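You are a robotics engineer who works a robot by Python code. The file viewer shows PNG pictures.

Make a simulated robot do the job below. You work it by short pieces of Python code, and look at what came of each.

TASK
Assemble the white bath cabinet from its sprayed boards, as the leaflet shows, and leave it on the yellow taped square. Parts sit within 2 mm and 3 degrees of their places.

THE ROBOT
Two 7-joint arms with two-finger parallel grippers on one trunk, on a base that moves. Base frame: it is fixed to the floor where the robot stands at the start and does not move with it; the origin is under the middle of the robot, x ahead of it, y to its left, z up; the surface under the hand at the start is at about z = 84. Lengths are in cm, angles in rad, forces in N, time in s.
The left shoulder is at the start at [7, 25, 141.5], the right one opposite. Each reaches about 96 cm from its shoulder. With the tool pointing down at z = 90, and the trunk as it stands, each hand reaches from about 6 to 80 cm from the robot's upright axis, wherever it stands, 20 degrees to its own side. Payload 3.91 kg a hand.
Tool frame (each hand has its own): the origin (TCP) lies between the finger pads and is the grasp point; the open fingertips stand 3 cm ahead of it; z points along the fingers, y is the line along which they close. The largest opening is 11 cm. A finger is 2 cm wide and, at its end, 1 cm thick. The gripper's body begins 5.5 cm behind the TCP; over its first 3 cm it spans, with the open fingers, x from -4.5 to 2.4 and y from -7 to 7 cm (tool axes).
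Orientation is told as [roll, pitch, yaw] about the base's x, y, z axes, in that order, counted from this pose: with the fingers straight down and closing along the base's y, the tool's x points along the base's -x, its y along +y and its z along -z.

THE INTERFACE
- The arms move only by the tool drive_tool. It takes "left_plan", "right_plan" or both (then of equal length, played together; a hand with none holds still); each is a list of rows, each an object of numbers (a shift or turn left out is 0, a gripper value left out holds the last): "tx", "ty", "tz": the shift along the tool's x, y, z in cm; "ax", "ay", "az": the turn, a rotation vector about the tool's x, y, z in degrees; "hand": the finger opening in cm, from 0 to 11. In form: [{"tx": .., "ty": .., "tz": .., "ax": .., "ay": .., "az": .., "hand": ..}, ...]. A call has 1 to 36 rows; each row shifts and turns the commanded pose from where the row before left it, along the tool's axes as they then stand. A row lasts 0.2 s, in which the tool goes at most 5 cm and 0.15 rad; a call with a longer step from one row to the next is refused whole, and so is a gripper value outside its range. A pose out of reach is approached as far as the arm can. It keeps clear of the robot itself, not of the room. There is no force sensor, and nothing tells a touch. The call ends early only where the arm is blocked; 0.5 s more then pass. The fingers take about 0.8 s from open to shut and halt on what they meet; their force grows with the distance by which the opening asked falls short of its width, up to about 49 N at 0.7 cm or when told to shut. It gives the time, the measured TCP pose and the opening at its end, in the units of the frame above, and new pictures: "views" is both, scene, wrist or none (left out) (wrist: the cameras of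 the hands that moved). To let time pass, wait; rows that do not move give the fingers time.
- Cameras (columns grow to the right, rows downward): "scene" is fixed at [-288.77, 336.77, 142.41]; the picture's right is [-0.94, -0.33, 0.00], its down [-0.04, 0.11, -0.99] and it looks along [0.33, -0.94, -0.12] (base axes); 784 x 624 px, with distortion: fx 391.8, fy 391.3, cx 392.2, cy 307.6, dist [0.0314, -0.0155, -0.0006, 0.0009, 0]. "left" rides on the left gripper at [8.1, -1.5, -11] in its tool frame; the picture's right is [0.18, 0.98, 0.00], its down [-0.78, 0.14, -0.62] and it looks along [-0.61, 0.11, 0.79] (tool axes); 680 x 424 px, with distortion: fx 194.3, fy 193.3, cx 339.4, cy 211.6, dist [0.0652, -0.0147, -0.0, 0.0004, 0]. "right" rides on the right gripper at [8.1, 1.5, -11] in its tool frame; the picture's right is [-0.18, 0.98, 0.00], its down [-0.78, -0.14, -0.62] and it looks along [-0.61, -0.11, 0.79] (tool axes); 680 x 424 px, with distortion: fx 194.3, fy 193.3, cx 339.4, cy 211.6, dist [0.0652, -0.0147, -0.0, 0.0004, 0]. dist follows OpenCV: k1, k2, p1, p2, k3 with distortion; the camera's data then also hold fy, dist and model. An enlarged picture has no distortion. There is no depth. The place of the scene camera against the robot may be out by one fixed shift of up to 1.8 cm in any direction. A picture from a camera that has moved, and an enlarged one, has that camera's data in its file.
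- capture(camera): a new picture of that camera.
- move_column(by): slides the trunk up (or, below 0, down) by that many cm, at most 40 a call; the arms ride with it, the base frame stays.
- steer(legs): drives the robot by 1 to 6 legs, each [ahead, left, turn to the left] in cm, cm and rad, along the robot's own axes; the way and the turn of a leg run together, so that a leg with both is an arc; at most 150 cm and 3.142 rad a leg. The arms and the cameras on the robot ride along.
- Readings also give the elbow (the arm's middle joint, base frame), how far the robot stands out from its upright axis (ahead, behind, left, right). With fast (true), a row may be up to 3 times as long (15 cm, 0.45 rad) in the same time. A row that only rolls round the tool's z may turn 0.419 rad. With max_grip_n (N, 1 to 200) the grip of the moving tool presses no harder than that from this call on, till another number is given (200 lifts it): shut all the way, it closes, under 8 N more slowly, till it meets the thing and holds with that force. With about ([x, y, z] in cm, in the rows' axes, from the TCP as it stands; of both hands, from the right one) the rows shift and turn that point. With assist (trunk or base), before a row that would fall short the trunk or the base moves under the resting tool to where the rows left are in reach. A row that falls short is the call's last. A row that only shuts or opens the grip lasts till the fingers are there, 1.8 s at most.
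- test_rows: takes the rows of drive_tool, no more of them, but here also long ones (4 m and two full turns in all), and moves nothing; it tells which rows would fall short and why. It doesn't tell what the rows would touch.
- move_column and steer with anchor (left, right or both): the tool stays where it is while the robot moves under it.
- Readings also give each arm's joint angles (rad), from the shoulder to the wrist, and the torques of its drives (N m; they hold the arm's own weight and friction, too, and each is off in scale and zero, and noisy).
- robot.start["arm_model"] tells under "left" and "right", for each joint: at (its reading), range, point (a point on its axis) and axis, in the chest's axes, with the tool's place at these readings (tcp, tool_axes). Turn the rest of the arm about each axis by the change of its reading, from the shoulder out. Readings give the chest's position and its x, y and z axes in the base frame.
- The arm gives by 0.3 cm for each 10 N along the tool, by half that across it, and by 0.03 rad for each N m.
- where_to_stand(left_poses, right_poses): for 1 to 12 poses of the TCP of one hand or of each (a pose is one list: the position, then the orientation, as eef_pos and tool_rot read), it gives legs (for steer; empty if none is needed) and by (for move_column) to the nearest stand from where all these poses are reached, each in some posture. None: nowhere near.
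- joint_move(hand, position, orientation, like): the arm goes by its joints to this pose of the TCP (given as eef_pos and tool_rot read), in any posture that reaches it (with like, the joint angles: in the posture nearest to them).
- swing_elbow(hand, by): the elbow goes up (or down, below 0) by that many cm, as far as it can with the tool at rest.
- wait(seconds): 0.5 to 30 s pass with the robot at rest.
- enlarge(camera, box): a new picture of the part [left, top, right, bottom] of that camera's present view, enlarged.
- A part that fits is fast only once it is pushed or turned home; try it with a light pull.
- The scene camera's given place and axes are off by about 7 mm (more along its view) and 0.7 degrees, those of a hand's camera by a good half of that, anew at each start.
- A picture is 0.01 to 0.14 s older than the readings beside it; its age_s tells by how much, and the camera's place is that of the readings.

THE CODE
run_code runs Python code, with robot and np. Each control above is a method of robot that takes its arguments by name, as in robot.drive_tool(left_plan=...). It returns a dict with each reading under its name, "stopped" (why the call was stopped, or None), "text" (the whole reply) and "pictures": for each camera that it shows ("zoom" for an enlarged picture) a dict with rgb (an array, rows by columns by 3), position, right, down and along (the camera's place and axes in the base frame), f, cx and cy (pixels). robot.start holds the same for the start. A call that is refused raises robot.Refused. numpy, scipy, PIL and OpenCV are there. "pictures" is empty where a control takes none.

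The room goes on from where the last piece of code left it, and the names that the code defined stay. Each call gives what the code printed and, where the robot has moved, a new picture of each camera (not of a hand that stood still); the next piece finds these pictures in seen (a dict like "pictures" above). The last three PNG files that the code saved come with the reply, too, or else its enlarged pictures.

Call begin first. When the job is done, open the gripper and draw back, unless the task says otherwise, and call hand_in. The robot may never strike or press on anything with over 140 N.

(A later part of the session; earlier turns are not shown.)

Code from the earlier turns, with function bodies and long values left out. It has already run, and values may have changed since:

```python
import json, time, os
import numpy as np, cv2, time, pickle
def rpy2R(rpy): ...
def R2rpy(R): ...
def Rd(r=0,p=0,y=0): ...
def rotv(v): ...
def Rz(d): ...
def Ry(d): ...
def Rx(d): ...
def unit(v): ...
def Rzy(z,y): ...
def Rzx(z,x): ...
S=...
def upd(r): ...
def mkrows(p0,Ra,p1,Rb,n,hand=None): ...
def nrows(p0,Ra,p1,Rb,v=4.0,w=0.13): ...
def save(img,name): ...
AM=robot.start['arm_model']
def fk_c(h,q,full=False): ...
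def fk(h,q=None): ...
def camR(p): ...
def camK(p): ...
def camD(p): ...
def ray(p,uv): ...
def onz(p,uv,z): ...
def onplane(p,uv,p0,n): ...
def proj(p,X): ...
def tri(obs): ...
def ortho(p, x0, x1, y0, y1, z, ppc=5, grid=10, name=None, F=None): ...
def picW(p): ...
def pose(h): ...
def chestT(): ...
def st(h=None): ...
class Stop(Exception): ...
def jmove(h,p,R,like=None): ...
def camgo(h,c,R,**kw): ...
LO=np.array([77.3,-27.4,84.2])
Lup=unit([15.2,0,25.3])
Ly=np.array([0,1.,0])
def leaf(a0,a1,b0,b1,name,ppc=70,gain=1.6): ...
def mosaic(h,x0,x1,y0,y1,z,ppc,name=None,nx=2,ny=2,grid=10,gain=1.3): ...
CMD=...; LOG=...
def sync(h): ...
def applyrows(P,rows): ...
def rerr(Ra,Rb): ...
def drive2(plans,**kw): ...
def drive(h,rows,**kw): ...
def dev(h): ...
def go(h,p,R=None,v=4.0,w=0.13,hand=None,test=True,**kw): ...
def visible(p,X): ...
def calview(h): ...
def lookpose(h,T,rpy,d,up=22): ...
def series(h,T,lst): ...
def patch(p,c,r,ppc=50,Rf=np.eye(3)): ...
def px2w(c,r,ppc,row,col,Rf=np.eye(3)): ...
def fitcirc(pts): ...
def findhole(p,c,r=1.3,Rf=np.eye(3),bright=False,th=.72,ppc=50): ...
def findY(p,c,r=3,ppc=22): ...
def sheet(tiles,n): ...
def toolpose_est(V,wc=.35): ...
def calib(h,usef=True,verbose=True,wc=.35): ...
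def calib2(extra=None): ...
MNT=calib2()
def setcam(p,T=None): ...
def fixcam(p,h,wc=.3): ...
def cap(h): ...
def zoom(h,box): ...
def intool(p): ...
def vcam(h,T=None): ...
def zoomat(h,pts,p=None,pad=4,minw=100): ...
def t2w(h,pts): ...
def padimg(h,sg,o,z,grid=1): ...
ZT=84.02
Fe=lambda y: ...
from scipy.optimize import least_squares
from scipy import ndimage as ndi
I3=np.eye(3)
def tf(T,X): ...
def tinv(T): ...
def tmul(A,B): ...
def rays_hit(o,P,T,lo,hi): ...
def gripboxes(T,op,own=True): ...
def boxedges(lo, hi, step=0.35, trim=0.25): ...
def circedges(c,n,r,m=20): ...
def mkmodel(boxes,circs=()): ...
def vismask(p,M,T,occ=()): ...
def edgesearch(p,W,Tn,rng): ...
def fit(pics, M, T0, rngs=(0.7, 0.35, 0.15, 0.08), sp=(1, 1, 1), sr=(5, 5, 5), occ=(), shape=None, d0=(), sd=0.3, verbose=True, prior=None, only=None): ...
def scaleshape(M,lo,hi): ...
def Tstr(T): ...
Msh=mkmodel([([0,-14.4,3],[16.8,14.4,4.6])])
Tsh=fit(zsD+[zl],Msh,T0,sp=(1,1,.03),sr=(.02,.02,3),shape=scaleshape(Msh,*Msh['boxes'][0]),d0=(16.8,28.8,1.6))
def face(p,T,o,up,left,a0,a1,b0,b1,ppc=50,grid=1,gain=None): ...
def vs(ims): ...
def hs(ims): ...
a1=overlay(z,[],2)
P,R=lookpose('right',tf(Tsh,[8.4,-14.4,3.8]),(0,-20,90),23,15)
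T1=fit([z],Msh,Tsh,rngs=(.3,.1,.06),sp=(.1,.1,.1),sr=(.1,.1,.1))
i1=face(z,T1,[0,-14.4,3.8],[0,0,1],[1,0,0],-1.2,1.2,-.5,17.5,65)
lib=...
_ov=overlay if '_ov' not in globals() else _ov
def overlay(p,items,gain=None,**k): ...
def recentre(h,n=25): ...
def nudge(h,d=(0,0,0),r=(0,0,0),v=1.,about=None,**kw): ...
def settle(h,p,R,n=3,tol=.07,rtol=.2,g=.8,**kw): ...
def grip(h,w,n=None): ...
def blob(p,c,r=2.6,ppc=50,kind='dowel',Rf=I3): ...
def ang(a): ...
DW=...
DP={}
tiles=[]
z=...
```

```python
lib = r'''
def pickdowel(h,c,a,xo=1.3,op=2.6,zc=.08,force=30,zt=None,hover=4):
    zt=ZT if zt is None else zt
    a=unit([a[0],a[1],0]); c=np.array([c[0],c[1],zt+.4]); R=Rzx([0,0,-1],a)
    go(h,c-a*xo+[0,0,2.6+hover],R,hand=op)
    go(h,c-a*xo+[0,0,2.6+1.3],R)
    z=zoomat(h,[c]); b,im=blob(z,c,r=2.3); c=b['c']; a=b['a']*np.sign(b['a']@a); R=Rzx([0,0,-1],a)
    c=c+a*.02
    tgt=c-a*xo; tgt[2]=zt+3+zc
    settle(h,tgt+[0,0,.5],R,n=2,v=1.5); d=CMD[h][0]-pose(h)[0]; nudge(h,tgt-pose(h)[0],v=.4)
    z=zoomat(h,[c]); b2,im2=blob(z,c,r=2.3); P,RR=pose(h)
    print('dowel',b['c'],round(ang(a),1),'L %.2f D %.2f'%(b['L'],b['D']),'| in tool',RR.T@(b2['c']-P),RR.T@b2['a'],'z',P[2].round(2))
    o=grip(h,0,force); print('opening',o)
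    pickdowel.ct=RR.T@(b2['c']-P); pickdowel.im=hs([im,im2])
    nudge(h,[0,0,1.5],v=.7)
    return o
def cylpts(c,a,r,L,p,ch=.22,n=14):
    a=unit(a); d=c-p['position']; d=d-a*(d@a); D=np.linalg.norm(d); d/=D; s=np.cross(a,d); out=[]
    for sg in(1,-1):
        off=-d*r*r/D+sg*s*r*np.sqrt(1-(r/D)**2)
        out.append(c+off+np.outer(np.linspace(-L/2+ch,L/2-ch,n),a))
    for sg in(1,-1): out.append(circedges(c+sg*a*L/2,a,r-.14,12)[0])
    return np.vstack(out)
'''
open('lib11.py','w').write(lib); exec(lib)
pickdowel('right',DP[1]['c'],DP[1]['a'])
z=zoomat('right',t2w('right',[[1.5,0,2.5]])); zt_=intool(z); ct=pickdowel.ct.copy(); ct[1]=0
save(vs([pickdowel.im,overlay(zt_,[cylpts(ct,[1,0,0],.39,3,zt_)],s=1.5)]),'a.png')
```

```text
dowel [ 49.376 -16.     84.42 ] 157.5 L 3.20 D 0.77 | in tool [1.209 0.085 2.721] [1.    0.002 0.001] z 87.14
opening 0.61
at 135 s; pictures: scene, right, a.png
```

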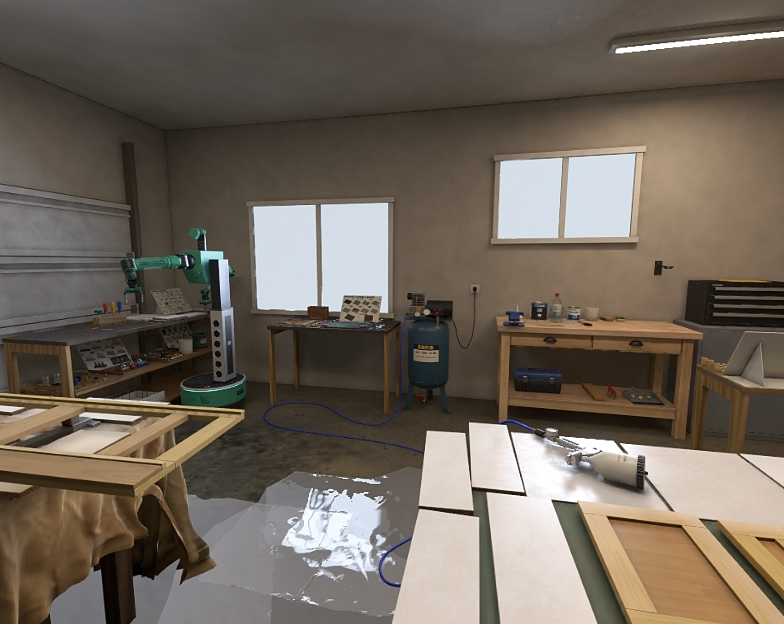

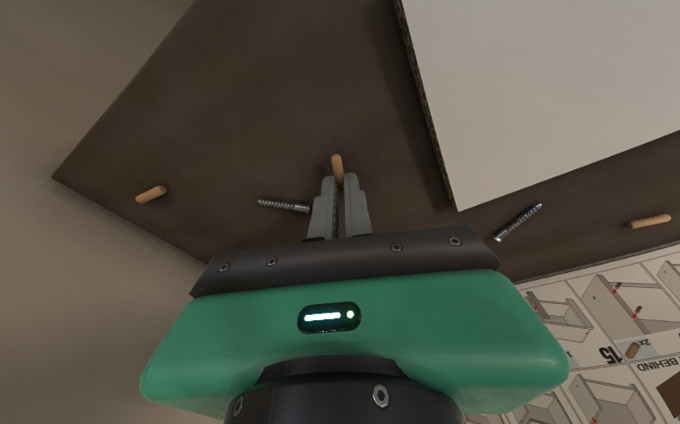

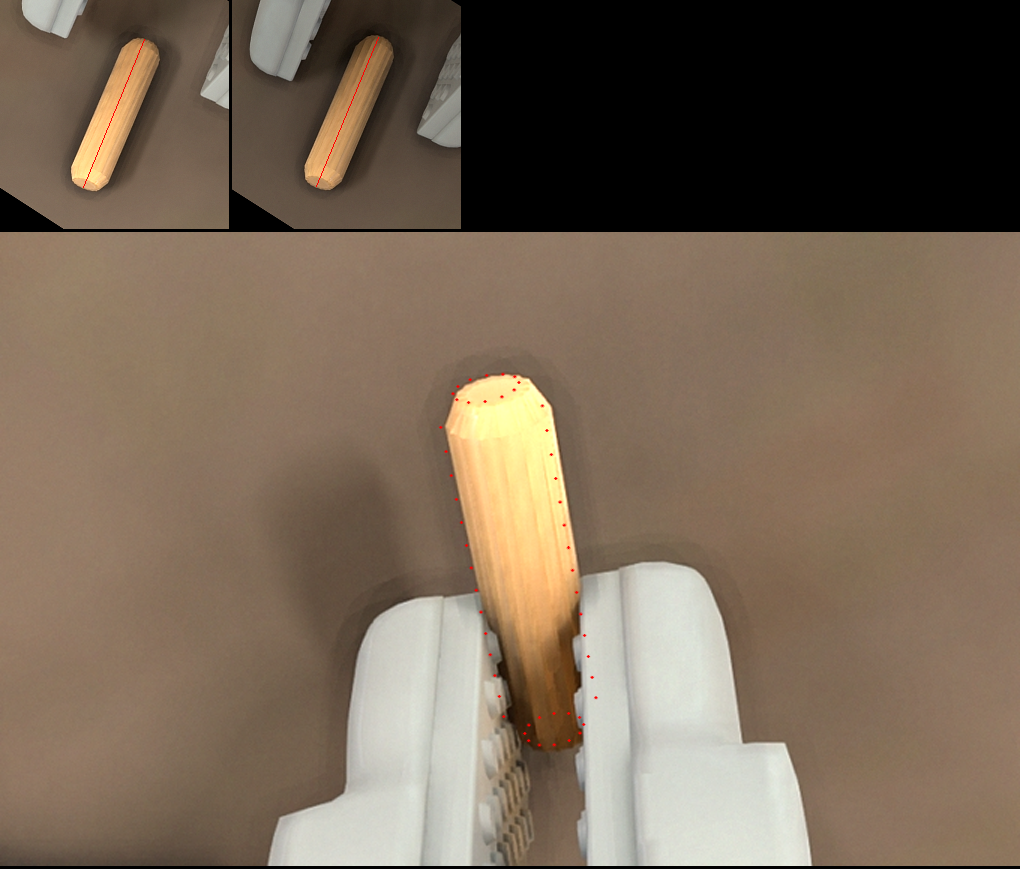

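```python
MNT['right']=(MNT['right'][0]+np.array([0,-.035,0]),MNT['right'][1])
Tsh=tmul(Tsh,(np.array([16.8,0,0]),Rz(180)))
print(Tstr(Tsh))
Rl=Rzx([0,0,-1],-Tsh[1][:,1]); pb=tf(Tsh,[8.5,-14.4-1.0-.5,3]); pb[2]=ZT+3.3
go('left',pb+[0,0,12],Rl,hand=9); print(settle('left',pb+[0,0,3],Rl))
print(settle('left',pb,Rl,v=1)); print(settle('left',pb+Tsh[1][:,1]*.42,Rl,v=.3))
lib = r'''
def partpics(h,M,T,pts=None,full=True):
    out=[]
    if full: out.append(cap(h))
    for P in (pts or []): out.append(zoomat(h,tf(T,P)))
    o='left' if h=='right' else 'right'
    for p in out: p['other']=(pose(o),S[o+'_opening'])
    return out
'''
open('lib12.py','w').write(lib); exec(lib)
hole=np.array([13.5,14.4,3.8]); ax=-Tsh[1][:,1]
Rr=Rzx([0,0,-1],ax); tip=np.array([ct[0]+1.5,0,ct[2]-.02])
go('right',pose('right')[0]+[0,0,2]); go('right',tf(Tsh,hole)-ax*1.0-Rr@tip+[0,0,3],Rr)
print(settle('right',tf(Tsh,hole)-ax*.6-Rr@tip,Rr,v=1))
pp=partpics('right',Msh,Tsh,[[[16.8,15.5,4.6],[8,12,4.6]]])
T1=fit(pp,Msh,Tsh,rngs=(.3,.12,.06),sp=(.2,.2,.06),sr=(.1,.1,.3))
Tt=pp[0]['T']; print('hole in tool',tf(tinv(Tt),tf(T1,hole)),'tip',tip,'axis',Tt[1].T@-T1[1][:,1])
save(overlay(pp[1],[(Msh,T1),tf(T1,circedges(hole,[0,1,0],.4)[0])],s=1.5),'a.png')
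```

```text
[59.36  5.43 81.01] [  0.    -0.   178.29]
(array([-0.045,  0.034,  0.07 ]), array([-0.168,  0.12 ,  0.369]))
(array([ 0.05 ,  0.074, -0.07 ]), array([-0.283,  0.124,  0.312]))
(array([-0.027, -0.107,  0.05 ]), array([ 0.214, -0.466,  0.313]))
STOPPED stopped in row 1 (right hand): the arm was blocked; the commanded pose is now the measured one
left pos [51.4  21.29 87.27] rpy [ -0.3   0.3 -92.1] open 9.0 q [ 1.06 -0.24 -1.87  0.92  1.24 -1.16 -0.29] elb [ 41.  54. 122.]
right pos [ 46.09 -12.3   88.66] rpy [  0.3   0.1 -91.8] open 0.61 q [ 0.77  1.23 -1.47  1.57  1.26 -0.92  2.02] elb [ 18. -22. 131.]
chest [  1.3  39.7 141.3] head -0.3 t 153.4 stopped stopped in row 1 (right hand): the arm was blocked; the commanded pose is now the measured one
Traceback (most recent call last):
  File "code31", line 20, in <module>
    print(settle('right',tf(Tsh,hole)-ax*.6-Rr@tip,Rr,v=1))
          ~~~~~~^^^^^^^^^^^^^^^^^^^^^^^^^^^^^^^^^^^^^^^^^^
Stop: stopped in row 1 (right hand): the arm was blocked; the commanded pose is now the measured one
at 153 s; pictures: scene, right, left
```

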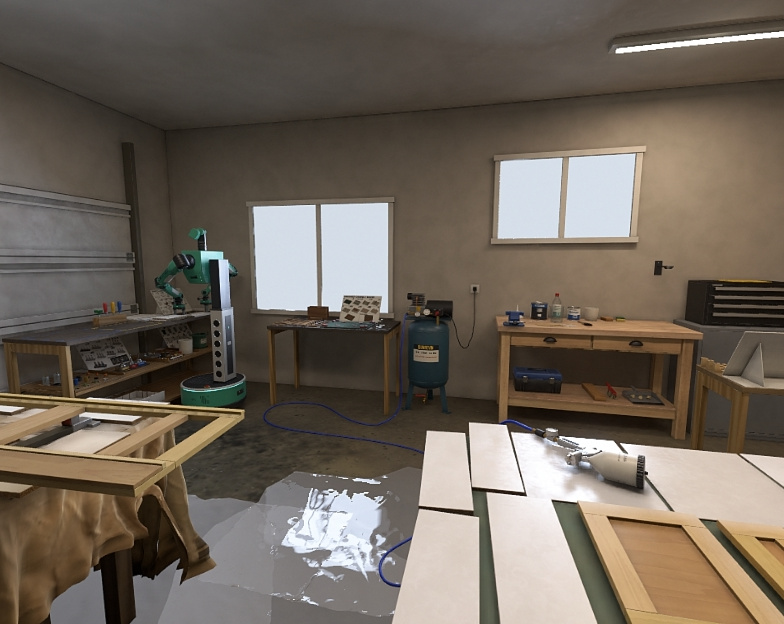

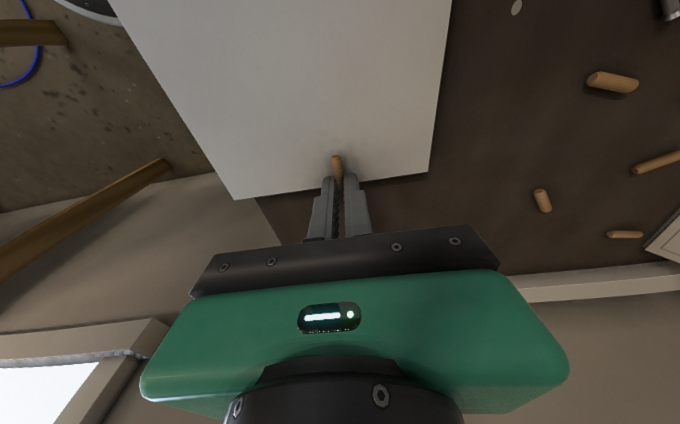

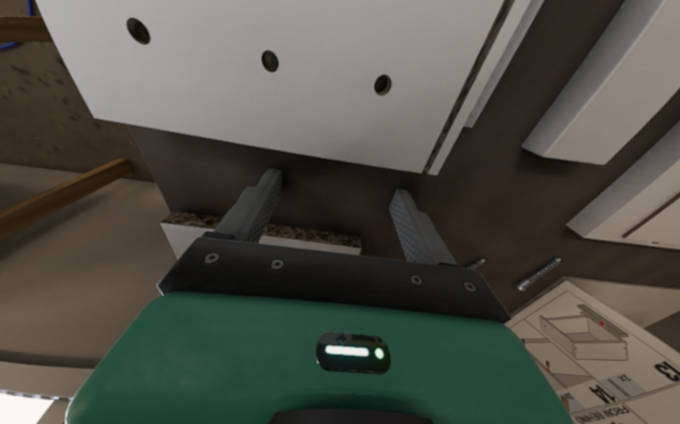

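```python
for l in LOG[-18:]: print(l['h'],l['t'],l['cmd'][0].round(2),(l['meas'][0]-l['cmd'][0]).round(2),np.degrees(R2rpy(l['meas'][1])).round(1),l['op'],l['chest'][0].round(1),l['tau'].round(1))
pr_=cap('right'); pl_=cap('left')
print(onz(pr_,[[234,199],[429,172]],85.62), onz(pl_,[[163,222],[361,251]],85.62), onz(pl_,[[138,31],[270,61],[383,84]],87.22))
nudge('right',[0,0,6])
```

```text
left 138.7 [51.33 21.58 99.32] [-0.19 -0.01 -0.25] [ -0.1   0.2 -91.6] 9.0 [  1.1  39.6 141.7] [25.  -4.   8.7  2.  -0.   0.   0. ]
left 140.4 [51.33 21.58 90.32] [0.18 0.07 0.01] [  0.3  -0.1 -91.6] 9.0 [  1.   39.6 141.4] [23.7 -5.8  7.6  2.7  0.  -0.   0. ]
left 140.9 [51.19 21.52 90.31] [ 0.09  0.04 -0.06] [  0.2  -0.1 -91.6] 9.0 [  1.   39.6 141.4] [23.8 -6.6  7.7  2.4 -0.1  0.   0.1]
left 141.6 [51.23 21.53 90.37] [-0.02  0.03  0.06] [ -0.4   0.  -91.6] 9.0 [  1.   39.6 141.4] [23.8 -6.1  7.1  2.4 -0.2  0.   0.1]
left 142.1 [51.33 21.54 90.28] [ 0.05  0.   -0.03] [  0.1   0.2 -92.1] 9.0 [  1.   39.6 141.4] [24.  -6.9  7.5  2.1 -0.   0.  -0. ]
left 143.1 [51.33 21.58 87.32] [0.1  0.01 0.04] [ -0.1   0.3 -91.7] 9.0 [  1.   39.6 141.4] [23.3 -6.4  6.6  2.2 -0.2  0.1  0.1]
left 143.6 [51.25 21.57 87.29] [ 0.08  0.33 -0.05] [  0.1  -0.2 -91.6] 9.0 [  1.   39.6 141.4] [23.6 -7.1  7.1  2.6 -0.2  0.1  0.1]
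left 144.3 [51.26 21.31 87.35] [ 0.03  0.18 -0.15] [ -0.1  -0.2 -91.6] 9.0 [  1.   39.6 141.4] [23.8 -6.7  7.   2.1 -0.1  0.   0. ]
left 145.0 [51.3  21.38 87.45] [-0.01  0.13 -0.06] [  0.1   0.3 -92. ] 9.0 [  1.   39.6 141.4] [23.  -7.9  6.8  1.8 -0.   0.1 -0. ]
left 145.4 [51.32 21.16 87.32] [0.1  0.13 0.04] [  0.1   0.3 -92. ] 9.0 [  1.   39.6 141.4] [23.1 -7.   7.   2.3 -0.1 -0.   0. ]
left 145.9 [51.24 21.05 87.29] [0.26 0.1  0.01] [  0.3  -0.1 -91.4] 9.0 [  1.   39.7 141.4] [22.9 -7.7  6.8  1.8  0.  -0.  -0. ]
left 146.4 [51.1  21.05 87.3 ] [ 0.01  0.04 -0.01] [  0.3  -0.1 -91.4] 9.0 [  1.   39.6 141.4] [23.4 -6.9  6.8  1.9 -0.1 -0.  -0. ]
left 147.1 [51.27 21.11 87.33] [ 0.07  0.16 -0.06] [ -0.5  -0.2 -92. ] 9.0 [  1.   39.6 141.4] [22.9 -7.8  6.7  1.8 -0.2  0.   0.1]
right 148.1 [ 50.58 -16.7   90.58] [ 0.26 -0.1  -0.12] [  0.3  -0.1 -22.5] 0.61 [  1.   39.6 141.4] [13.  14.4  7.1  1.4 -0.1  0.2 -0.3]
right 150.6 [ 45.32 -12.27  90.52] [ 0.08  0.04 -0.12] [ -0.1   0.  -91.7] 0.61 [  1.   39.6 141.4] [11.9 14.4  6.3  1.6  0.1  0.3 -0.3]
right 151.6 [ 45.34 -11.87  87.52] [ 0.14 -0.18  1.03] [  0.3  -0.1 -91.8] 0.61 [  0.7  40.  141.4] [ 3.9  5.7 -0.5  1.9  0.6  0.7 -0.2]
right 152.0 [ 45.22 -11.72  86.69] [ 0.26 -0.32  1.85] [  0.3   0.  -92. ] 0.61 [  0.5  40.1 141.4] [-4.8  0.3 -6.4  1.4  0.9  1.3 -0.2]
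right 152.8 [ 45.11 -11.58  85.87] [ 0.37 -0.46  2.67] [  0.2  -0.1 -91.8] 0.61 [  0.5  40.2 141.4] [ -9.9  -7.1 -11.4   2.2   1.3   1.9  -0.2]
[[ 36.428 -11.813  85.62 ]
 [ 53.308 -12.661  85.62 ]] [[37.699 16.975 85.62 ]
 [54.33  15.752 85.62 ]] [[42.353 29.06  87.22 ]
 [47.379 28.961 87.22 ]
 [52.402 28.886 87.22 ]]
at 155 s; pictures: scene, right
```

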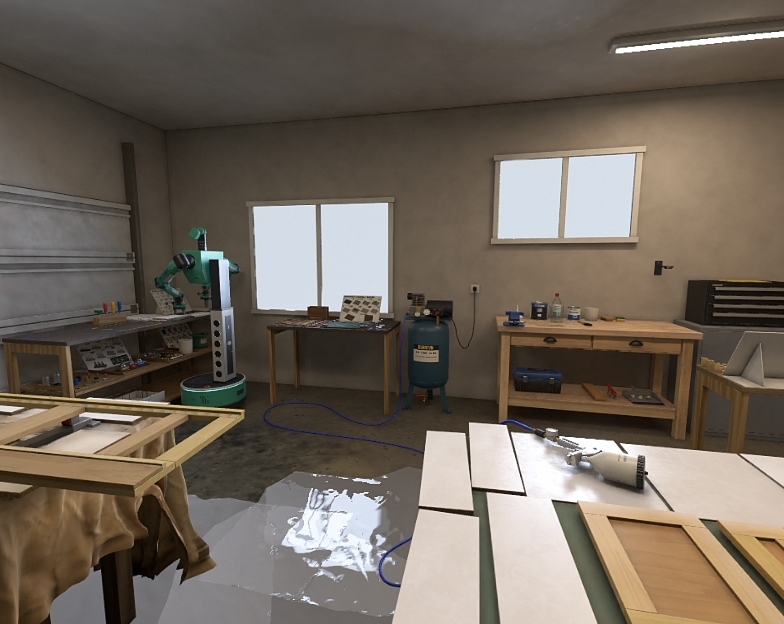

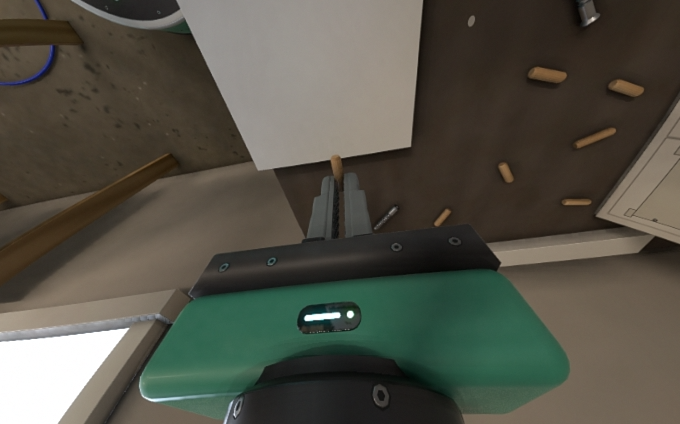

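```python
lib = r'''
def settle(h,p,R,n=3,tol=.07,rtol=.45,g=.7,lim=.55,**kw):
    p=np.array(p,float); go(h,p,R,**kw)
    for i in range(n+1):
        P,RR=pose(h); e=p-P; er=np.degrees(rerr(R,RR))
        if np.linalg.norm(P-CMD[h][0])>lim+.25 or np.linalg.norm(e)>lim+.25: print('settle: off by',e); raise Stop('contact?')
        if i==n or (abs(e).max()<tol and abs(er).max()<rtol): break
        nudge(h,e*g*(abs(e)>tol*.6),er*g*(abs(er)>rtol))
    return e,er
def creep(h,d,step=.3,lim=.6,verbose=False,**kw):
    # move by d in small steps; stop when the arm lags by more than lim along d. returns travel, lag
    d=np.array(d,float); L=np.linalg.norm(d); u=d/L; n=int(np.ceil(L/step-1e-6)); p0=pose(h)[0]; c0=CMD[h][0].copy(); out=[]
    for i in range(n):
        nudge(h,d/n,**kw); tr=(pose(h)[0]-p0)@u; lag=(CMD[h][0]-c0)@u-tr; out.append((round(tr,2),round(lag,2)))
        if lag>lim: break
    if verbose: print('creep',' '.join('%.2f/%.2f'%o for o in out))
    return tr,lag
def Tfrom(pw,pm,zrot_pts):
    pass
def T2d(model_pts,world_pts,Rb=I3,z0=None):
    # planar pose from matched points, after base rotation Rb
    A=np.array(model_pts,float)@Rb.T; B=np.array(world_pts,float); a=A-A.mean(0); b=B-B.mean(0)
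    th=np.arctan2((a[:,0]*b[:,1]-a[:,1]*b[:,0]).sum(),(a[:,:2]*b[:,:2]).sum()); Q=rotv([0,0,th])
    return (B.mean(0)-Q@A.mean(0),Q@Rb)
'''
open('lib13.py','w').write(lib); exec(lib)
Tsh=T2d([[16.8,14.4,4.6],[0,14.4,4.6],[16.8,-14.4,4.6]],[[36.43,-11.81,85.62],[53.31,-12.66,85.62],[37.7,16.97,85.62]])
pp=partpics('right',Msh,Tsh,[[[16.8,15.5,4.6],[0,12,4.6]]])+partpics('left',Msh,Tsh,[[[16.8,-14.4,4.6],[0,-14.4,3]]])
Tsh=fit(pp,Msh,Tsh,rngs=(.4,.15,.06),sp=(.3,.3,.03),sr=(.05,.05,.5)); print(Tstr(Tsh))
z=zoomat('right',t2w('right',[[1.5,0,2.5]])); zt_=intool(z)
save(hs([overlay(pp[1],[(Msh,Tsh)]),overlay(zt_,[cylpts(ct,[1,0,0],.39,3,zt_)])]),'a.png')
```

```text
fit shift [-0.26  0.12  0.03] rot [ 0.01 -0.01 -0.09] sd [0.033 0.037 0.024] [0.05 0.05 0.06] n 246 med 0.010 inl 0.91 
[53.62  1.9  81.05] [ -0.01   0.01 177.37]
at 155 s; pictures: a.png
```

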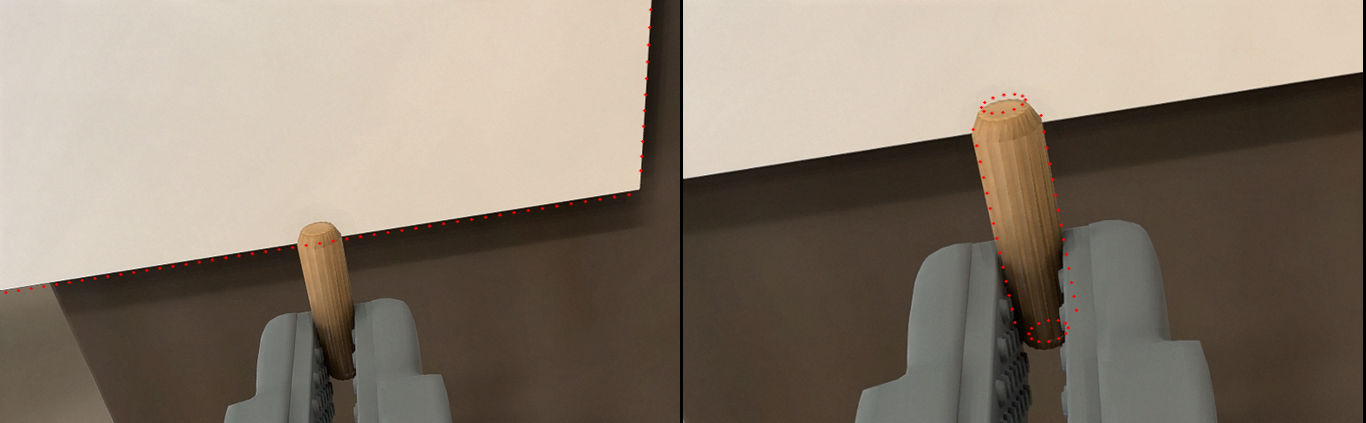

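```python
Rl=Rzx([0,0,-1],-Tsh[1][:,1]); pb=tf(Tsh,[8.5,-14.4-1.0-.6,3]); pb[2]=ZT+3.3
nudge('left',[0,0,3.5],v=2); settle('left',pb+[0,0,3.5],Rl,n=1); settle('left',pb,Rl,v=1,n=1)
print(settle('left',pb+Tsh[1][:,1]*.5,Rl,v=.3))
ct[0]-=.03; tip=np.array([ct[0]+1.5,0,ct[2]-.02]); ax=-Tsh[1][:,1]; Rr=Rzx([0,0,-1],ax)
lib = r'''
def look(h,M,T,pts,sp=(.25,.25,.06),sr=(.1,.1,.5),rngs=(.35,.12,.06),full=True,occ=(),verbose=True,**k):
    pp=partpics(h,M,T,pts,full); T1=fit(pp,M,T,rngs=rngs,sp=sp,sr=sr,occ=occ,verbose=verbose,**k); look.pp=pp; look.Tt=pp[0]['T']; look.T=T1
    if fit.last['inl']<.6 or fit.last['n']<25: print('POOR FIT'); raise Stop('fit')
    return T1
'''
open('lib14.py','w').write(lib); exec(lib)
go('right',tf(Tsh,hole)-ax*1.0-Rr@tip+[0,0,2.5],Rr)
Tsh=look('right',Msh,Tsh,[[[16.8,15.5,4.6],[8,12,4.6]]])
print(settle('right',tf(Tsh,hole)-ax*.6-Rr@tip,Rr,v=.8,n=0))
for i in range(4):
    T1=look('right',Msh,Tsh,[[[16.8,15.5,4.6],[8,12,4.6]],[[0,14.4,4.6],[3,10,4.6]]],verbose=False); Tt=look.Tt
    e=T1[1].T@(tf(Tt,tip)-tf(T1,hole)); print('tip-hole',e,'axis',T1[1].T@Tt[1][:,0],fit.last['sd'][:3])
    if max(abs(e[0]),abs(e[2]))<.05: break
    nudge('right',-T1[1]@np.array([e[0],0,e[2]])*.8)
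save(overlay(look.pp[1],[(Msh,T1),tf(T1,circedges(hole,[0,1,0],.4)[0])],s=1.3),'a.png')
```

```text
(array([ 0.021,  0.038, -0.05 ]), array([-0.393,  0.189, -0.216]))
fit shift [-0.01 -0.07 -0.04] rot [0.02 0.   0.01] sd [0.018 0.008 0.026] [0.09 0.1  0.07] n 108 med 0.004 inl 1.00 
(array([ 0.363, -0.08 ,  0.396]), array([ 0.104, -0.234,  0.185]))
tip-hole [ 0.493  0.627 -0.321] axis [-0.003 -1.    -0.003] [0.018 0.006 0.022]
tip-hole [ 0.068  0.61  -0.13 ] axis [-0.002 -1.    -0.002] [0.017 0.006 0.022]
tip-hole [ 0.02   0.622 -0.042] axis [-0.003 -1.     0.   ] [0.018 0.007 0.022]
at 165 s; pictures: scene, right, left, a.png
```

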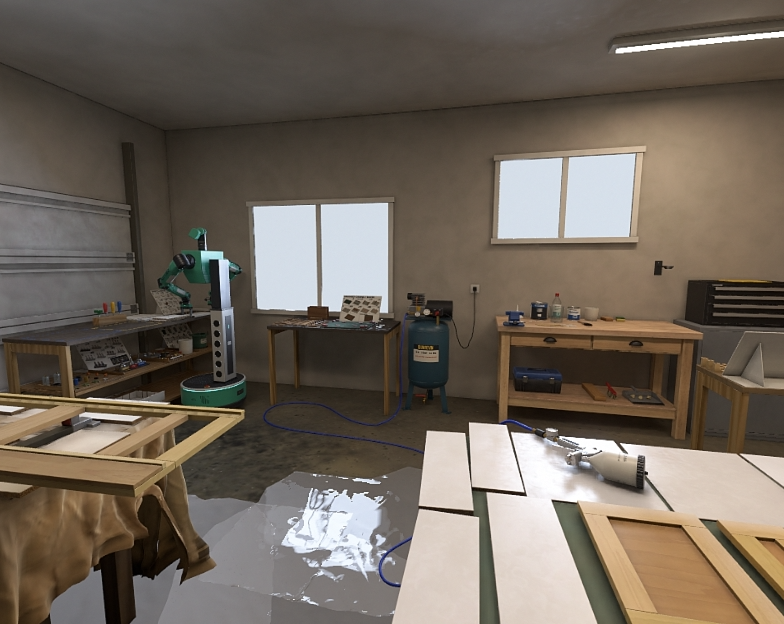

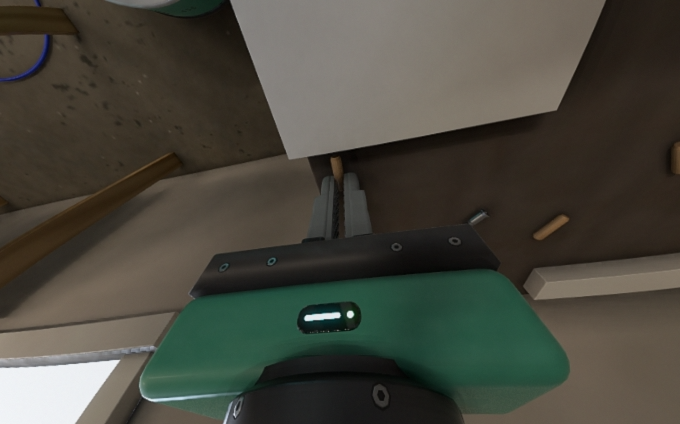

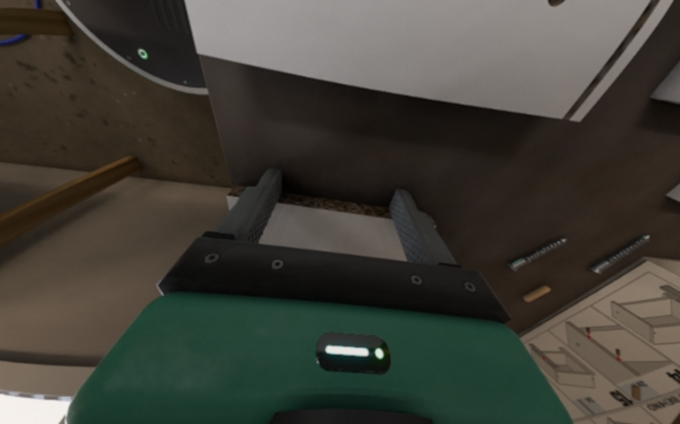

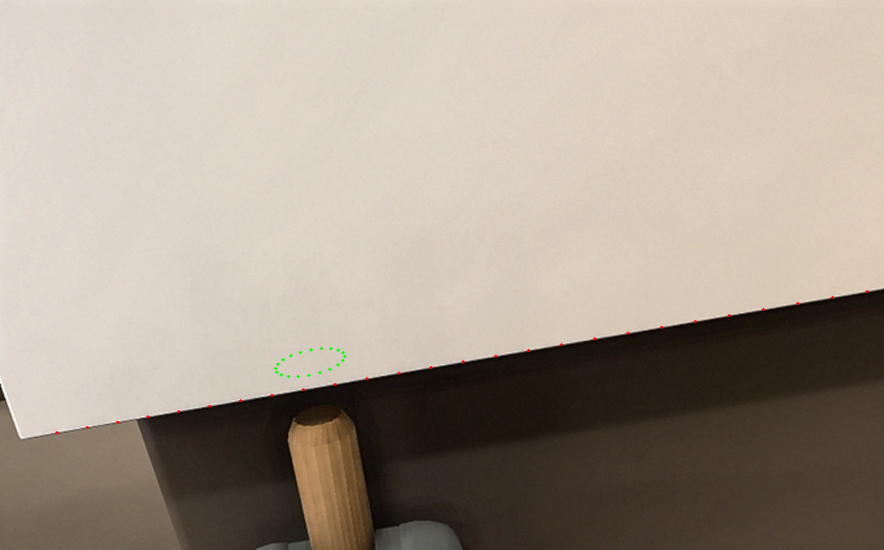

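```python
recentre('right',4)
for i in range(7):
    nudge('right',ax*.3)
    T1=look('right',Msh,T1,[[[16.8,15.5,4.6],[8,12,4.6]]],verbose=False); Tt=look.Tt
    e=T1[1].T@(tf(Tt,tip)-tf(T1,hole)); print('tip-hole',e.round(2),'dev',dev('right')[0].round(2),'shelf',T1[0].round(2),'L',pose('left')[0].round(2),S['right_joint torques'])
    if dev('right')[0]@ax<-.6: break
z=zoomat('right',t2w('right',[[1.5,0,2.5]])); zt_=intool(z)
save(overlay(zt_,[cylpts(ct,[1,0,0],.39,3,zt_)]),'a.png')
```

```text
recentre right [-0.412  0.034 -0.327] [-0.104  0.206 -0.156]
tip-hole [0.02 0.31 0.02] dev [-0.13 -0.07  0.06] shelf [53.55  1.82 81.06] L [45.81 17.75 87.37] [10.17, 17.91, 5.65, 1.85, -0.07, 0.15, -0.32]
tip-hole [0.01 0.   0.01] dev [ 0.02 -0.11  0.  ] shelf [53.64  1.79 81.02] L [45.81 17.75 87.37] [8.27, 17.0, 5.59, 1.58, -0.13, 0.2, -0.21]
tip-hole [-0.02 -0.22 -0.14] dev [ 0.08 -0.01 -0.08] shelf [53.67  1.88 81.06] L [45.83 17.74 87.35] [10.21, 18.11, 6.76, 2.36, 0.08, 0.22, -0.23]
tip-hole [-0.02 -0.24 -0.14] dev [ 0.03 -0.14 -0.18] shelf [53.69  2.06 80.99] L [45.82 17.79 87.36] [9.83, 16.03, 6.46, 3.2, 0.4, 0.42, -0.26]
tip-hole [-0.01 -0.35 -0.16] dev [-0.06 -0.22 -0.08] shelf [53.67  2.09 81.06] L [45.8  17.69 87.27] [10.31, 13.7, 6.48, 4.77, 0.61, 0.91, -0.26]
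tip-hole [-0.01 -0.44 -0.16] dev [-0.15 -0.29 -0.21] shelf [53.61  2.23 80.97] L [45.8  17.73 87.27] [10.9, 11.82, 7.32, 5.56, 0.86, 1.07, -0.18]
tip-hole [-0.01 -0.53 -0.14] dev [-0.12 -0.51 -0.1 ] shelf [53.64  2.17 81.03] L [45.93 18.02 87.23] [10.23, 10.61, 7.47, 6.1, 1.17, 1.31, -0.28]
at 170 s; pictures: scene, right, a.png
```

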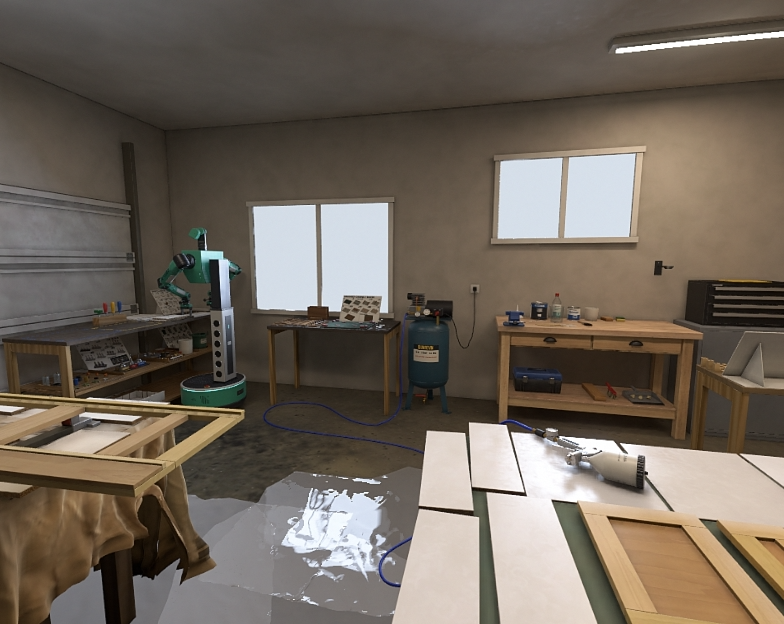

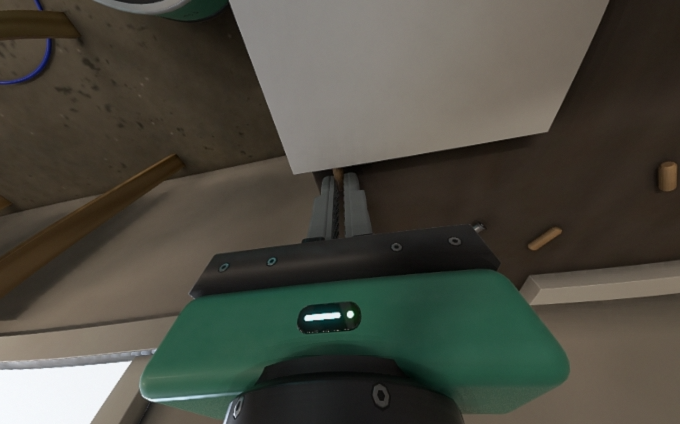

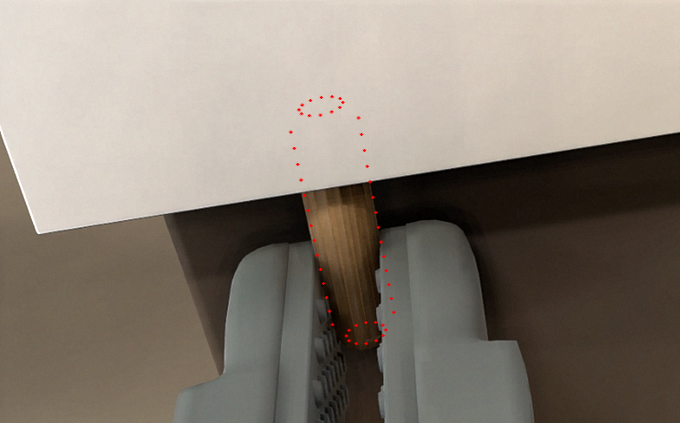

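```python
lib = r'''
def linkR(h,q):
    m=AM[h]; R=np.eye(3); Rs=[]
    for i in range(7): R=R@rotv(unit(m['axis'][i])*(q[i]-m['at'][i])); Rs.append(R)
    return Rs
def gfeat(h,q):
    P,RR,pts,axs=fk_c(h,q,True); Rs=linkR(h,q); A=np.zeros((7,21))
    for i in range(7):
        for j in range(i,7): A[i,3*j:3*j+3]=np.cross([0,0,1.],axs[i])@Rs[j]
    return A
TS=np.array([.6,.6,.4,.3,.07,.07,.05]); GM={}
def fitgrav(h,L):
    A=np.array([gfeat(h,l['q']) for l in L]); Y=np.array([l['tau'] for l in L])
    def f(x): return np.r_[(((A@x[:21])*(1+x[28:35])+x[21:28]-Y)/TS).ravel(),x[:21]/20,x[28:35]/.04]
    s=least_squares(f,np.zeros(35),loss='soft_l1'); GM[h]=s.x; r=s.fun[:Y.size].reshape(Y.shape)*TS
    print(h,len(L),'res',np.median(abs(r),0)*1.48,'scale',s.x[28:35])
def tres(h,q=None,tau=None):
    q=S[h+'_joint angles'] if q is None else q; tau=S[h+'_joint torques'] if tau is None else tau; x=GM[h]
    return (np.array(tau)-x[21:28])/(1+x[28:35])-gfeat(h,q)@x[:21]
def wrench(h,at=(0,0,2.5),ms=.3,q=None,tau=None):
    # force (N) and moment (N m) that the hand exerts, bench axes, about the tool point at
    q=S[h+'_joint angles'] if q is None else q
    P,RR,pts,axs=fk_c(h,q,True); X=P+RR@np.array(at,float); J=np.c_[np.cross(axs,(X-pts)/100),axs]
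    A=np.vstack([J/TS[:,None],np.c_[np.zeros((3,3)),I3/ms]]); w=np.linalg.lstsq(A,np.r_[tres(h,q,tau)/TS,0,0,0],rcond=None)[0]
    C=chestT()[1]; return C@w[:3],C@w[3:]
def force(h,**k): return wrench(h,**k)[0].round(1)
'''
open('lib15.py','w').write(lib); exec(lib)
for h in('left','right'): fitgrav(h,[l for l in LOG if l['h']==h and not(151<l['t']<153.5) and l['t']<166.5])
for l in LOG[-8:]+[l for l in LOG if 150<l['t']<153.5]: print(l['t'],[w.round(2) for w in wrench('right',q=l['q'],tau=l['tau'])])
print(wrench('left'))
```

```text
left 41 res [0.453 0.479 0.23  0.338 0.068 0.045 0.037] scale [ 0.     0.002 -0.004  0.001 -0.001  0.003 -0.   ]
right 64 res [0.398 0.574 0.288 0.276 0.076 0.083 0.051] scale [-0.013  0.103 -0.    -0.036 -0.002  0.    -0.   ]
165.3 [array([ 0.55,  0.03, -0.09]), array([0.15, 0.22, 0.02])]
165.8 [array([0.  , 0.04, 0.87]), array([0.01, 0.02, 0.07])]
166.4 [array([ 0.41,  0.08, -2.43]), array([-0.12, -0.  , -0.04])]
167.0 [array([-0.51,  0.39,  4.11]), array([ 0.07, -0.09, -0.02])]
167.7 [array([-0.16,  2.33,  2.3 ]), array([0.15, 0.  , 0.  ])]
168.4 [array([0.39, 5.5 , 1.54]), array([-0.02, -0.16,  0.01])]
169.0 [array([1.7 , 7.52, 2.15]), array([-0.13,  0.09, -0.07])]
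169.5 [array([1.96, 8.47, 1.21]), array([0.18, 0.16, 0.01])]
150.6 [array([ 0.77, -0.31, -1.31]), array([0.23, 0.12, 0.03])]
151.6 [array([  2.06,   4.55, -25.46]), array([ 0.02,  0.25, -0.01])]
152.0 [array([  2.24,   6.33, -47.63]), array([ 0.21, -0.09, -0.01])]
152.8 [array([  3.71,  11.22, -65.65]), array([-0.12, -0.19, -0.05])]
(array([-0.839, -7.227, -0.84 ]), array([0.032, 0.163, 0.187]))
at 170 s; pictures: none, as the robot has not moved
```

```python
for i in range(10):
    nudge('right',ax*.3+np.array([0,0,.04 if i<3 else 0]))
    T1=look('right',Msh,T1,[[[16.8,15.5,4.6],[8,12,4.6]]],verbose=False,full=True); Tt=look.Tt
    e=T1[1].T@(tf(Tt,tip)-tf(T1,hole)); F=force('right'); print('tip-hole',e.round(2),'F',F,'shelf',T1[0].round(2),'FL',force('left'))
    if F@ax>30 or e[1]<-1.5: break
z=zoomat('right',t2w('right',[[1.5,0,2.5]])); zt_=intool(z)
save(overlay(zt_,[cylpts(ct,[1,0,0],.39,3,zt_)]),'a.png')
```

```text
tip-hole [-0.02 -0.63 -0.16] F [ 0.8 12.5  3.1] shelf [53.76  2.32 81.08] FL [-2.1 -8.5 -0.8]
tip-hole [-0.01 -0.74 -0.15] F [ 1.5 14.4  3.5] shelf [53.64  2.47 81.13] FL [ -0.7 -13.1  -3.3]
tip-hole [-0.01 -0.83 -0.15] F [ 2.3 17.6  2.5] shelf [53.67  2.53 81.12] FL [ -2.2 -14.3  -2.6]
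tip-hole [-0.01 -0.93 -0.18] F [ 1.  19.   3.4] shelf [53.7   2.51 81.14] FL [ -2.1 -16.   -2.8]
tip-hole [-0.   -1.02 -0.17] F [ 2.1 21.4  4.3] shelf [53.76  2.61 81.1 ] FL [ -2.  -18.   -4.1]
tip-hole [-0.  -1.1 -0.2] F [ 1.5 23.1  5.6] shelf [53.74  2.65 81.06] FL [ -3.  -19.3  -3.4]
tip-hole [-0.   -1.19 -0.19] F [ 2.2 25.8  3.6] shelf [53.71  2.82 80.97] FL [ -2.9 -22.   -4.9]
tip-hole [ 0.   -1.4  -0.19] F [ 2.9 26.   3. ] shelf [53.72  2.86 81.01] FL [ -3.6 -22.2  -4.4]
tip-hole [-0.   -1.63 -0.17] F [ 3.3 27.1  3.6] shelf [53.73  2.82 81.  ] FL [ -4.2 -23.3  -5.3]
at 175 s; pictures: scene, right, left, a.png
```

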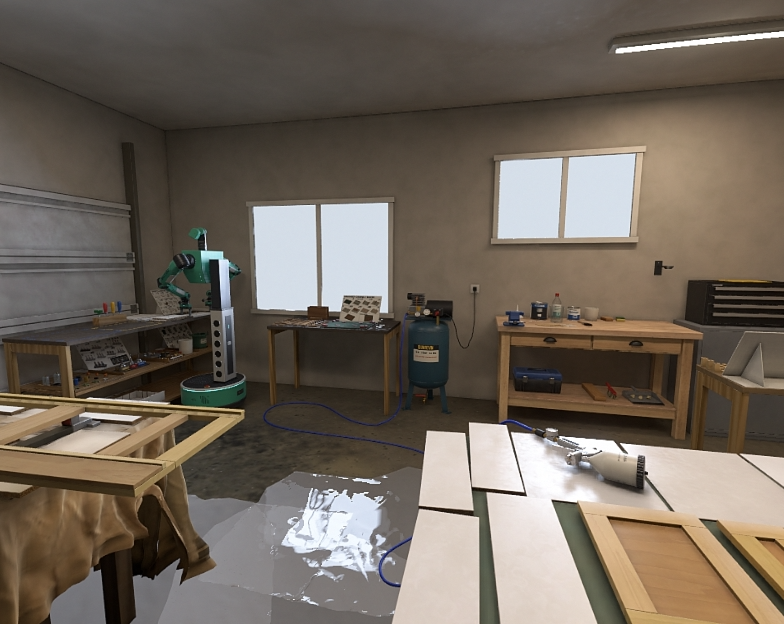

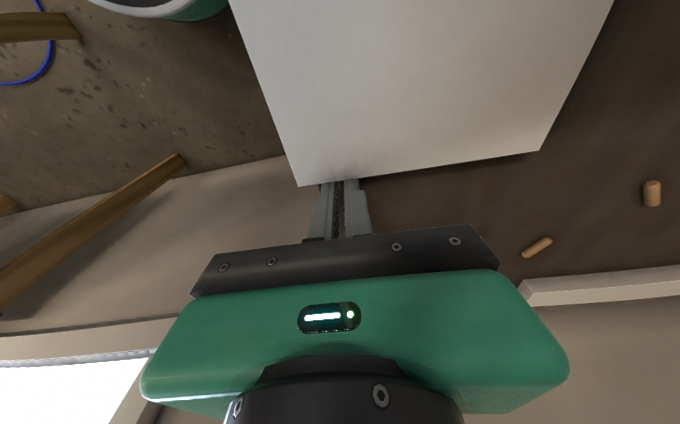

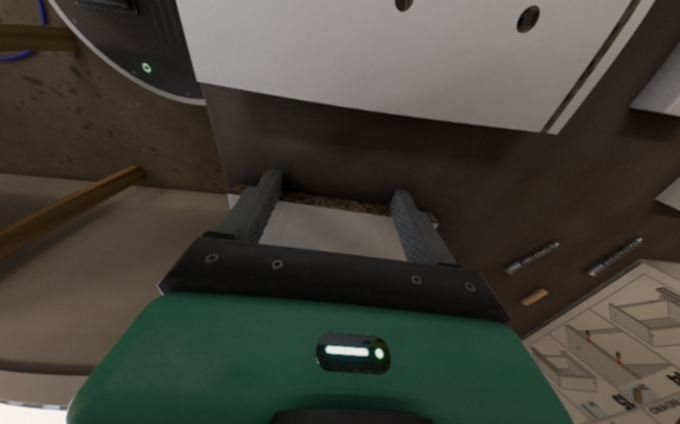

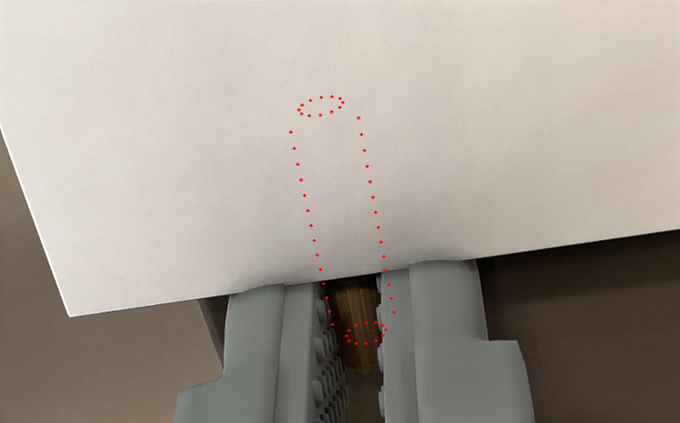

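```python
lib = r'''
def unload(h,u=None,k=(20.,20.,28.),n=6,tol=2.5,bias=(0,0,0)):
    for i in range(n):
        F=force(h)-np.array(bias)
        if u is not None: F=np.array(u)*(F@np.array(u))
        if np.linalg.norm(F)<tol: break
        nudge(h,-F/np.array(k),v=.5)
    return force(h)
def press(h,u,fmax,dmax,step=.25,at=(0,0,2.5),other=None,verbose=True,f0=0):
    u=unit(u); p0=pose(h)[0]; o0=pose(other)[0] if other else 0; out=[]; s=0
    while s<dmax-1e-6:
        nudge(h,u*step); s+=step; F=force(h,at=at)@u-f0; tr=(pose(h)[0]-p0)@u
        out.append((tr,F)+(((pose(other)[0]-o0)@u,) if other else ()))
        if F>fmax: break
    if verbose: print('press',' '.join('%.2f:%.0f'%(o[0]-(o[2] if other else 0),o[1]) for o in out))
    return np.array(out)
'''
open('lib16.py','w').write(lib); exec(lib)
print(unload('right',ax,k=(14,14,14)))
grip('right',2.2,200); nudge('right',-ax*3,v=1)
T1=look('right',Msh,T1,[[[16.8,16.5,4.6],[8,12,4.6]]]); z=look.pp[1]
i1=face(z,T1,[13.5,14.4,3.8],[0,-1,0],[1,0,0],-2.5,1,-1.5,1.5,100,.5)
grip('right',0); print(S['right_opening'])
tipf=np.array([1,0,2.6]); settle('right',tf(T1,hole+[0,2.2,0])-Rr@tipf,Rr,v=.5,n=2)
for i in range(22):
    nudge('right',ax*.3)
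    T1=look('right',Msh,T1,[[[16.8,15.5,4.6],[8,12,4.6]]],verbose=False,full=True); Tt=look.Tt
    e=T1[1].T@(tf(Tt,tipf)-tf(T1,hole)); F=force('right'); print('finger-hole',e.round(2),'F',F,'shelf',T1[0].round(2))
    if F@ax>45: break
save(i1,'a.png')
```

```text
[-0.2 -1.2  3. ]
fit shift [ 0.06 -0.    0.06] rot [-0.03 -0.01  0.63] sd [0.075 0.25  0.026] [0.09 0.1  0.33] n 29 med 0.011 inl 1.00 
0.01
finger-hole [-0.03  2.26  0.04] F [ 0.1 14.1  0.9] shelf [53.79  2.9  80.99]
finger-hole [-0.03  1.71  0.05] F [-0.5 16.8  1.6] shelf [53.79  2.52 80.93]
finger-hole [-0.02  1.7   0.04] F [ 1.5 18.3  1. ] shelf [53.77  2.67 81.02]
finger-hole [-0.02  1.7   0.05] F [ 2.2 22.3  0.4] shelf [53.76  2.68 81.06]
finger-hole [-0.03  1.69  0.05] F [ 1.7 27.1  2.1] shelf [53.77  2.84 81.01]
finger-hole [-0.03  1.6   0.04] F [ 1.8 28.6  2.3] shelf [53.68  2.85 80.97]
finger-hole [-0.02  1.53  0.04] F [ 2.8 31.2  2.6] shelf [53.7   2.92 80.96]
finger-hole [-0.01  1.43  0.04] F [ 3.  33.1  0.9] shelf [53.85  2.93 80.99]
finger-hole [-0.01  1.36  0.03] F [ 3.4 34.8  1.7] shelf [53.85  3.13 81.03]
finger-hole [-0.01  1.27  0.05] F [ 3.6 37.7  1.8] shelf [53.77  3.16 81.02]
finger-hole [-0.01  1.15  0.03] F [ 4.3 39.9  2.2] shelf [53.83  3.23 80.97]
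finger-hole [-0.01  1.01  0.04] F [ 3.8 42.3  3.1] shelf [53.88  3.36 81.01]
finger-hole [-0.    0.94  0.04] F [ 5.  44.4  1. ] shelf [53.82  3.46 80.99]
finger-hole [-0.    0.87  0.03] F [ 6.6 45.8  0.4] shelf [53.94  3.4  81.01]
at 190 s; pictures: scene, right, left, a.png
```

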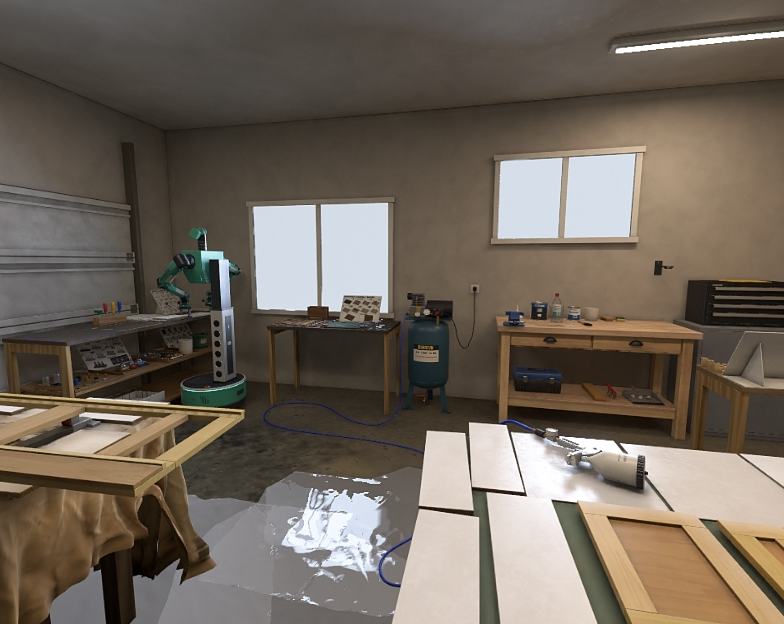

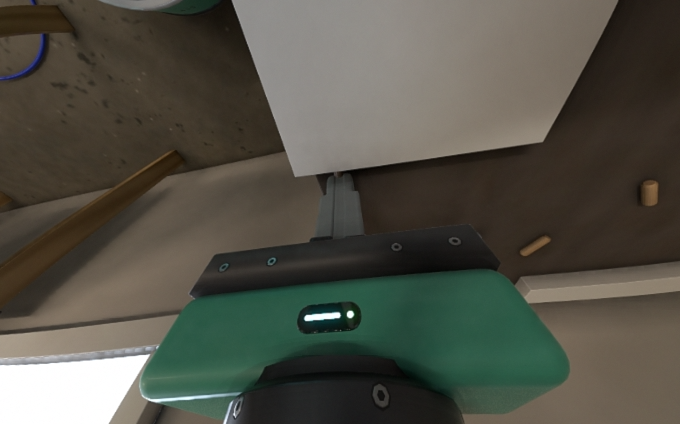

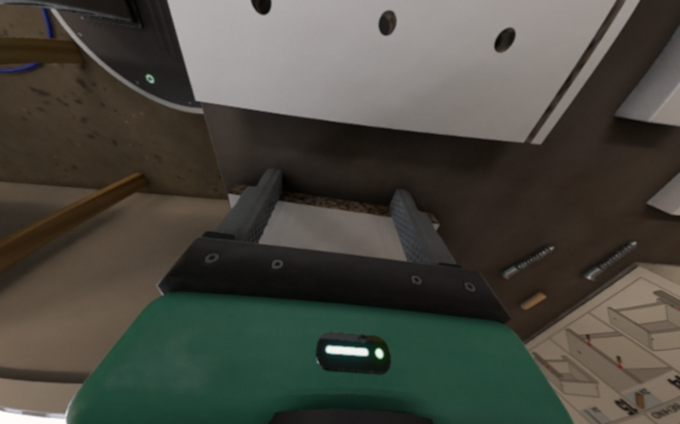

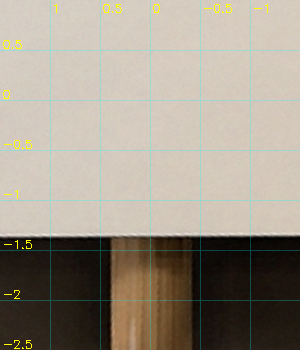

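```python
for i in range(6):
    nudge('right',ax*.3)
    T1=look('right',Msh,T1,[[[16.8,15.5,4.6],[8,12,4.6]]],verbose=False,full=True); Tt=look.Tt
    e=T1[1].T@(tf(Tt,tipf)-tf(T1,hole)); F=force('right'); print('finger-hole',e.round(2),'F',F,'shelf',T1[0].round(2),force('left'))
    if F@ax>56: break
print(unload('right',ax,k=(14,14,14))); nudge('right',-ax*2.5,v=.7); nudge('right',[0,0,2]-ax*2,v=1.5)
Tsh=look('right',Msh,(T1[0]-ax*1.6,T1[1]),[[[16.8,16.5,4.6],[8,12,4.6]],[[0,14.4,4.6],[3,10,4.6]]],rngs=(1.2,.5,.15,.06),sp=(.5,1,.06)); z=look.pp[1]
save(hs([face(z,Tsh,[13.5,14.4,3.8],[0,-1,0],[1,0,0],-2,1,-1.5,1.5,120,.5),overlay(z,[(Msh,Tsh),cylpts(tf(Tsh,[13.5,14.4-.5,3.8]),ax,.39,3,z)])]),'a.png')
```

```text
finger-hole [-0.    0.88  0.03] F [ 5.2 50.4  1.5] shelf [53.74  3.57 81.05] [ -7.3 -42.3  -8.1]
finger-hole [0.   0.87 0.03] F [ 6.2 52.4  1.4] shelf [53.92  3.7  81.04] [ -7.6 -46.8 -10.6]
finger-hole [-0.    0.87  0.04] F [ 6.  56.5  1.8] shelf [53.89  3.73 80.99] [ -8.2 -48.1  -9.4]
[-0.8  1.7  1.1]
fit shift [-0.1  -0.48 -0.05] rot [0.04 0.02 2.16] sd [0.012 0.003 0.024] [0.09 0.1  0.03] n 128 med 0.004 inl 1.00
at 197 s; pictures: scene, right, left, a.png
```

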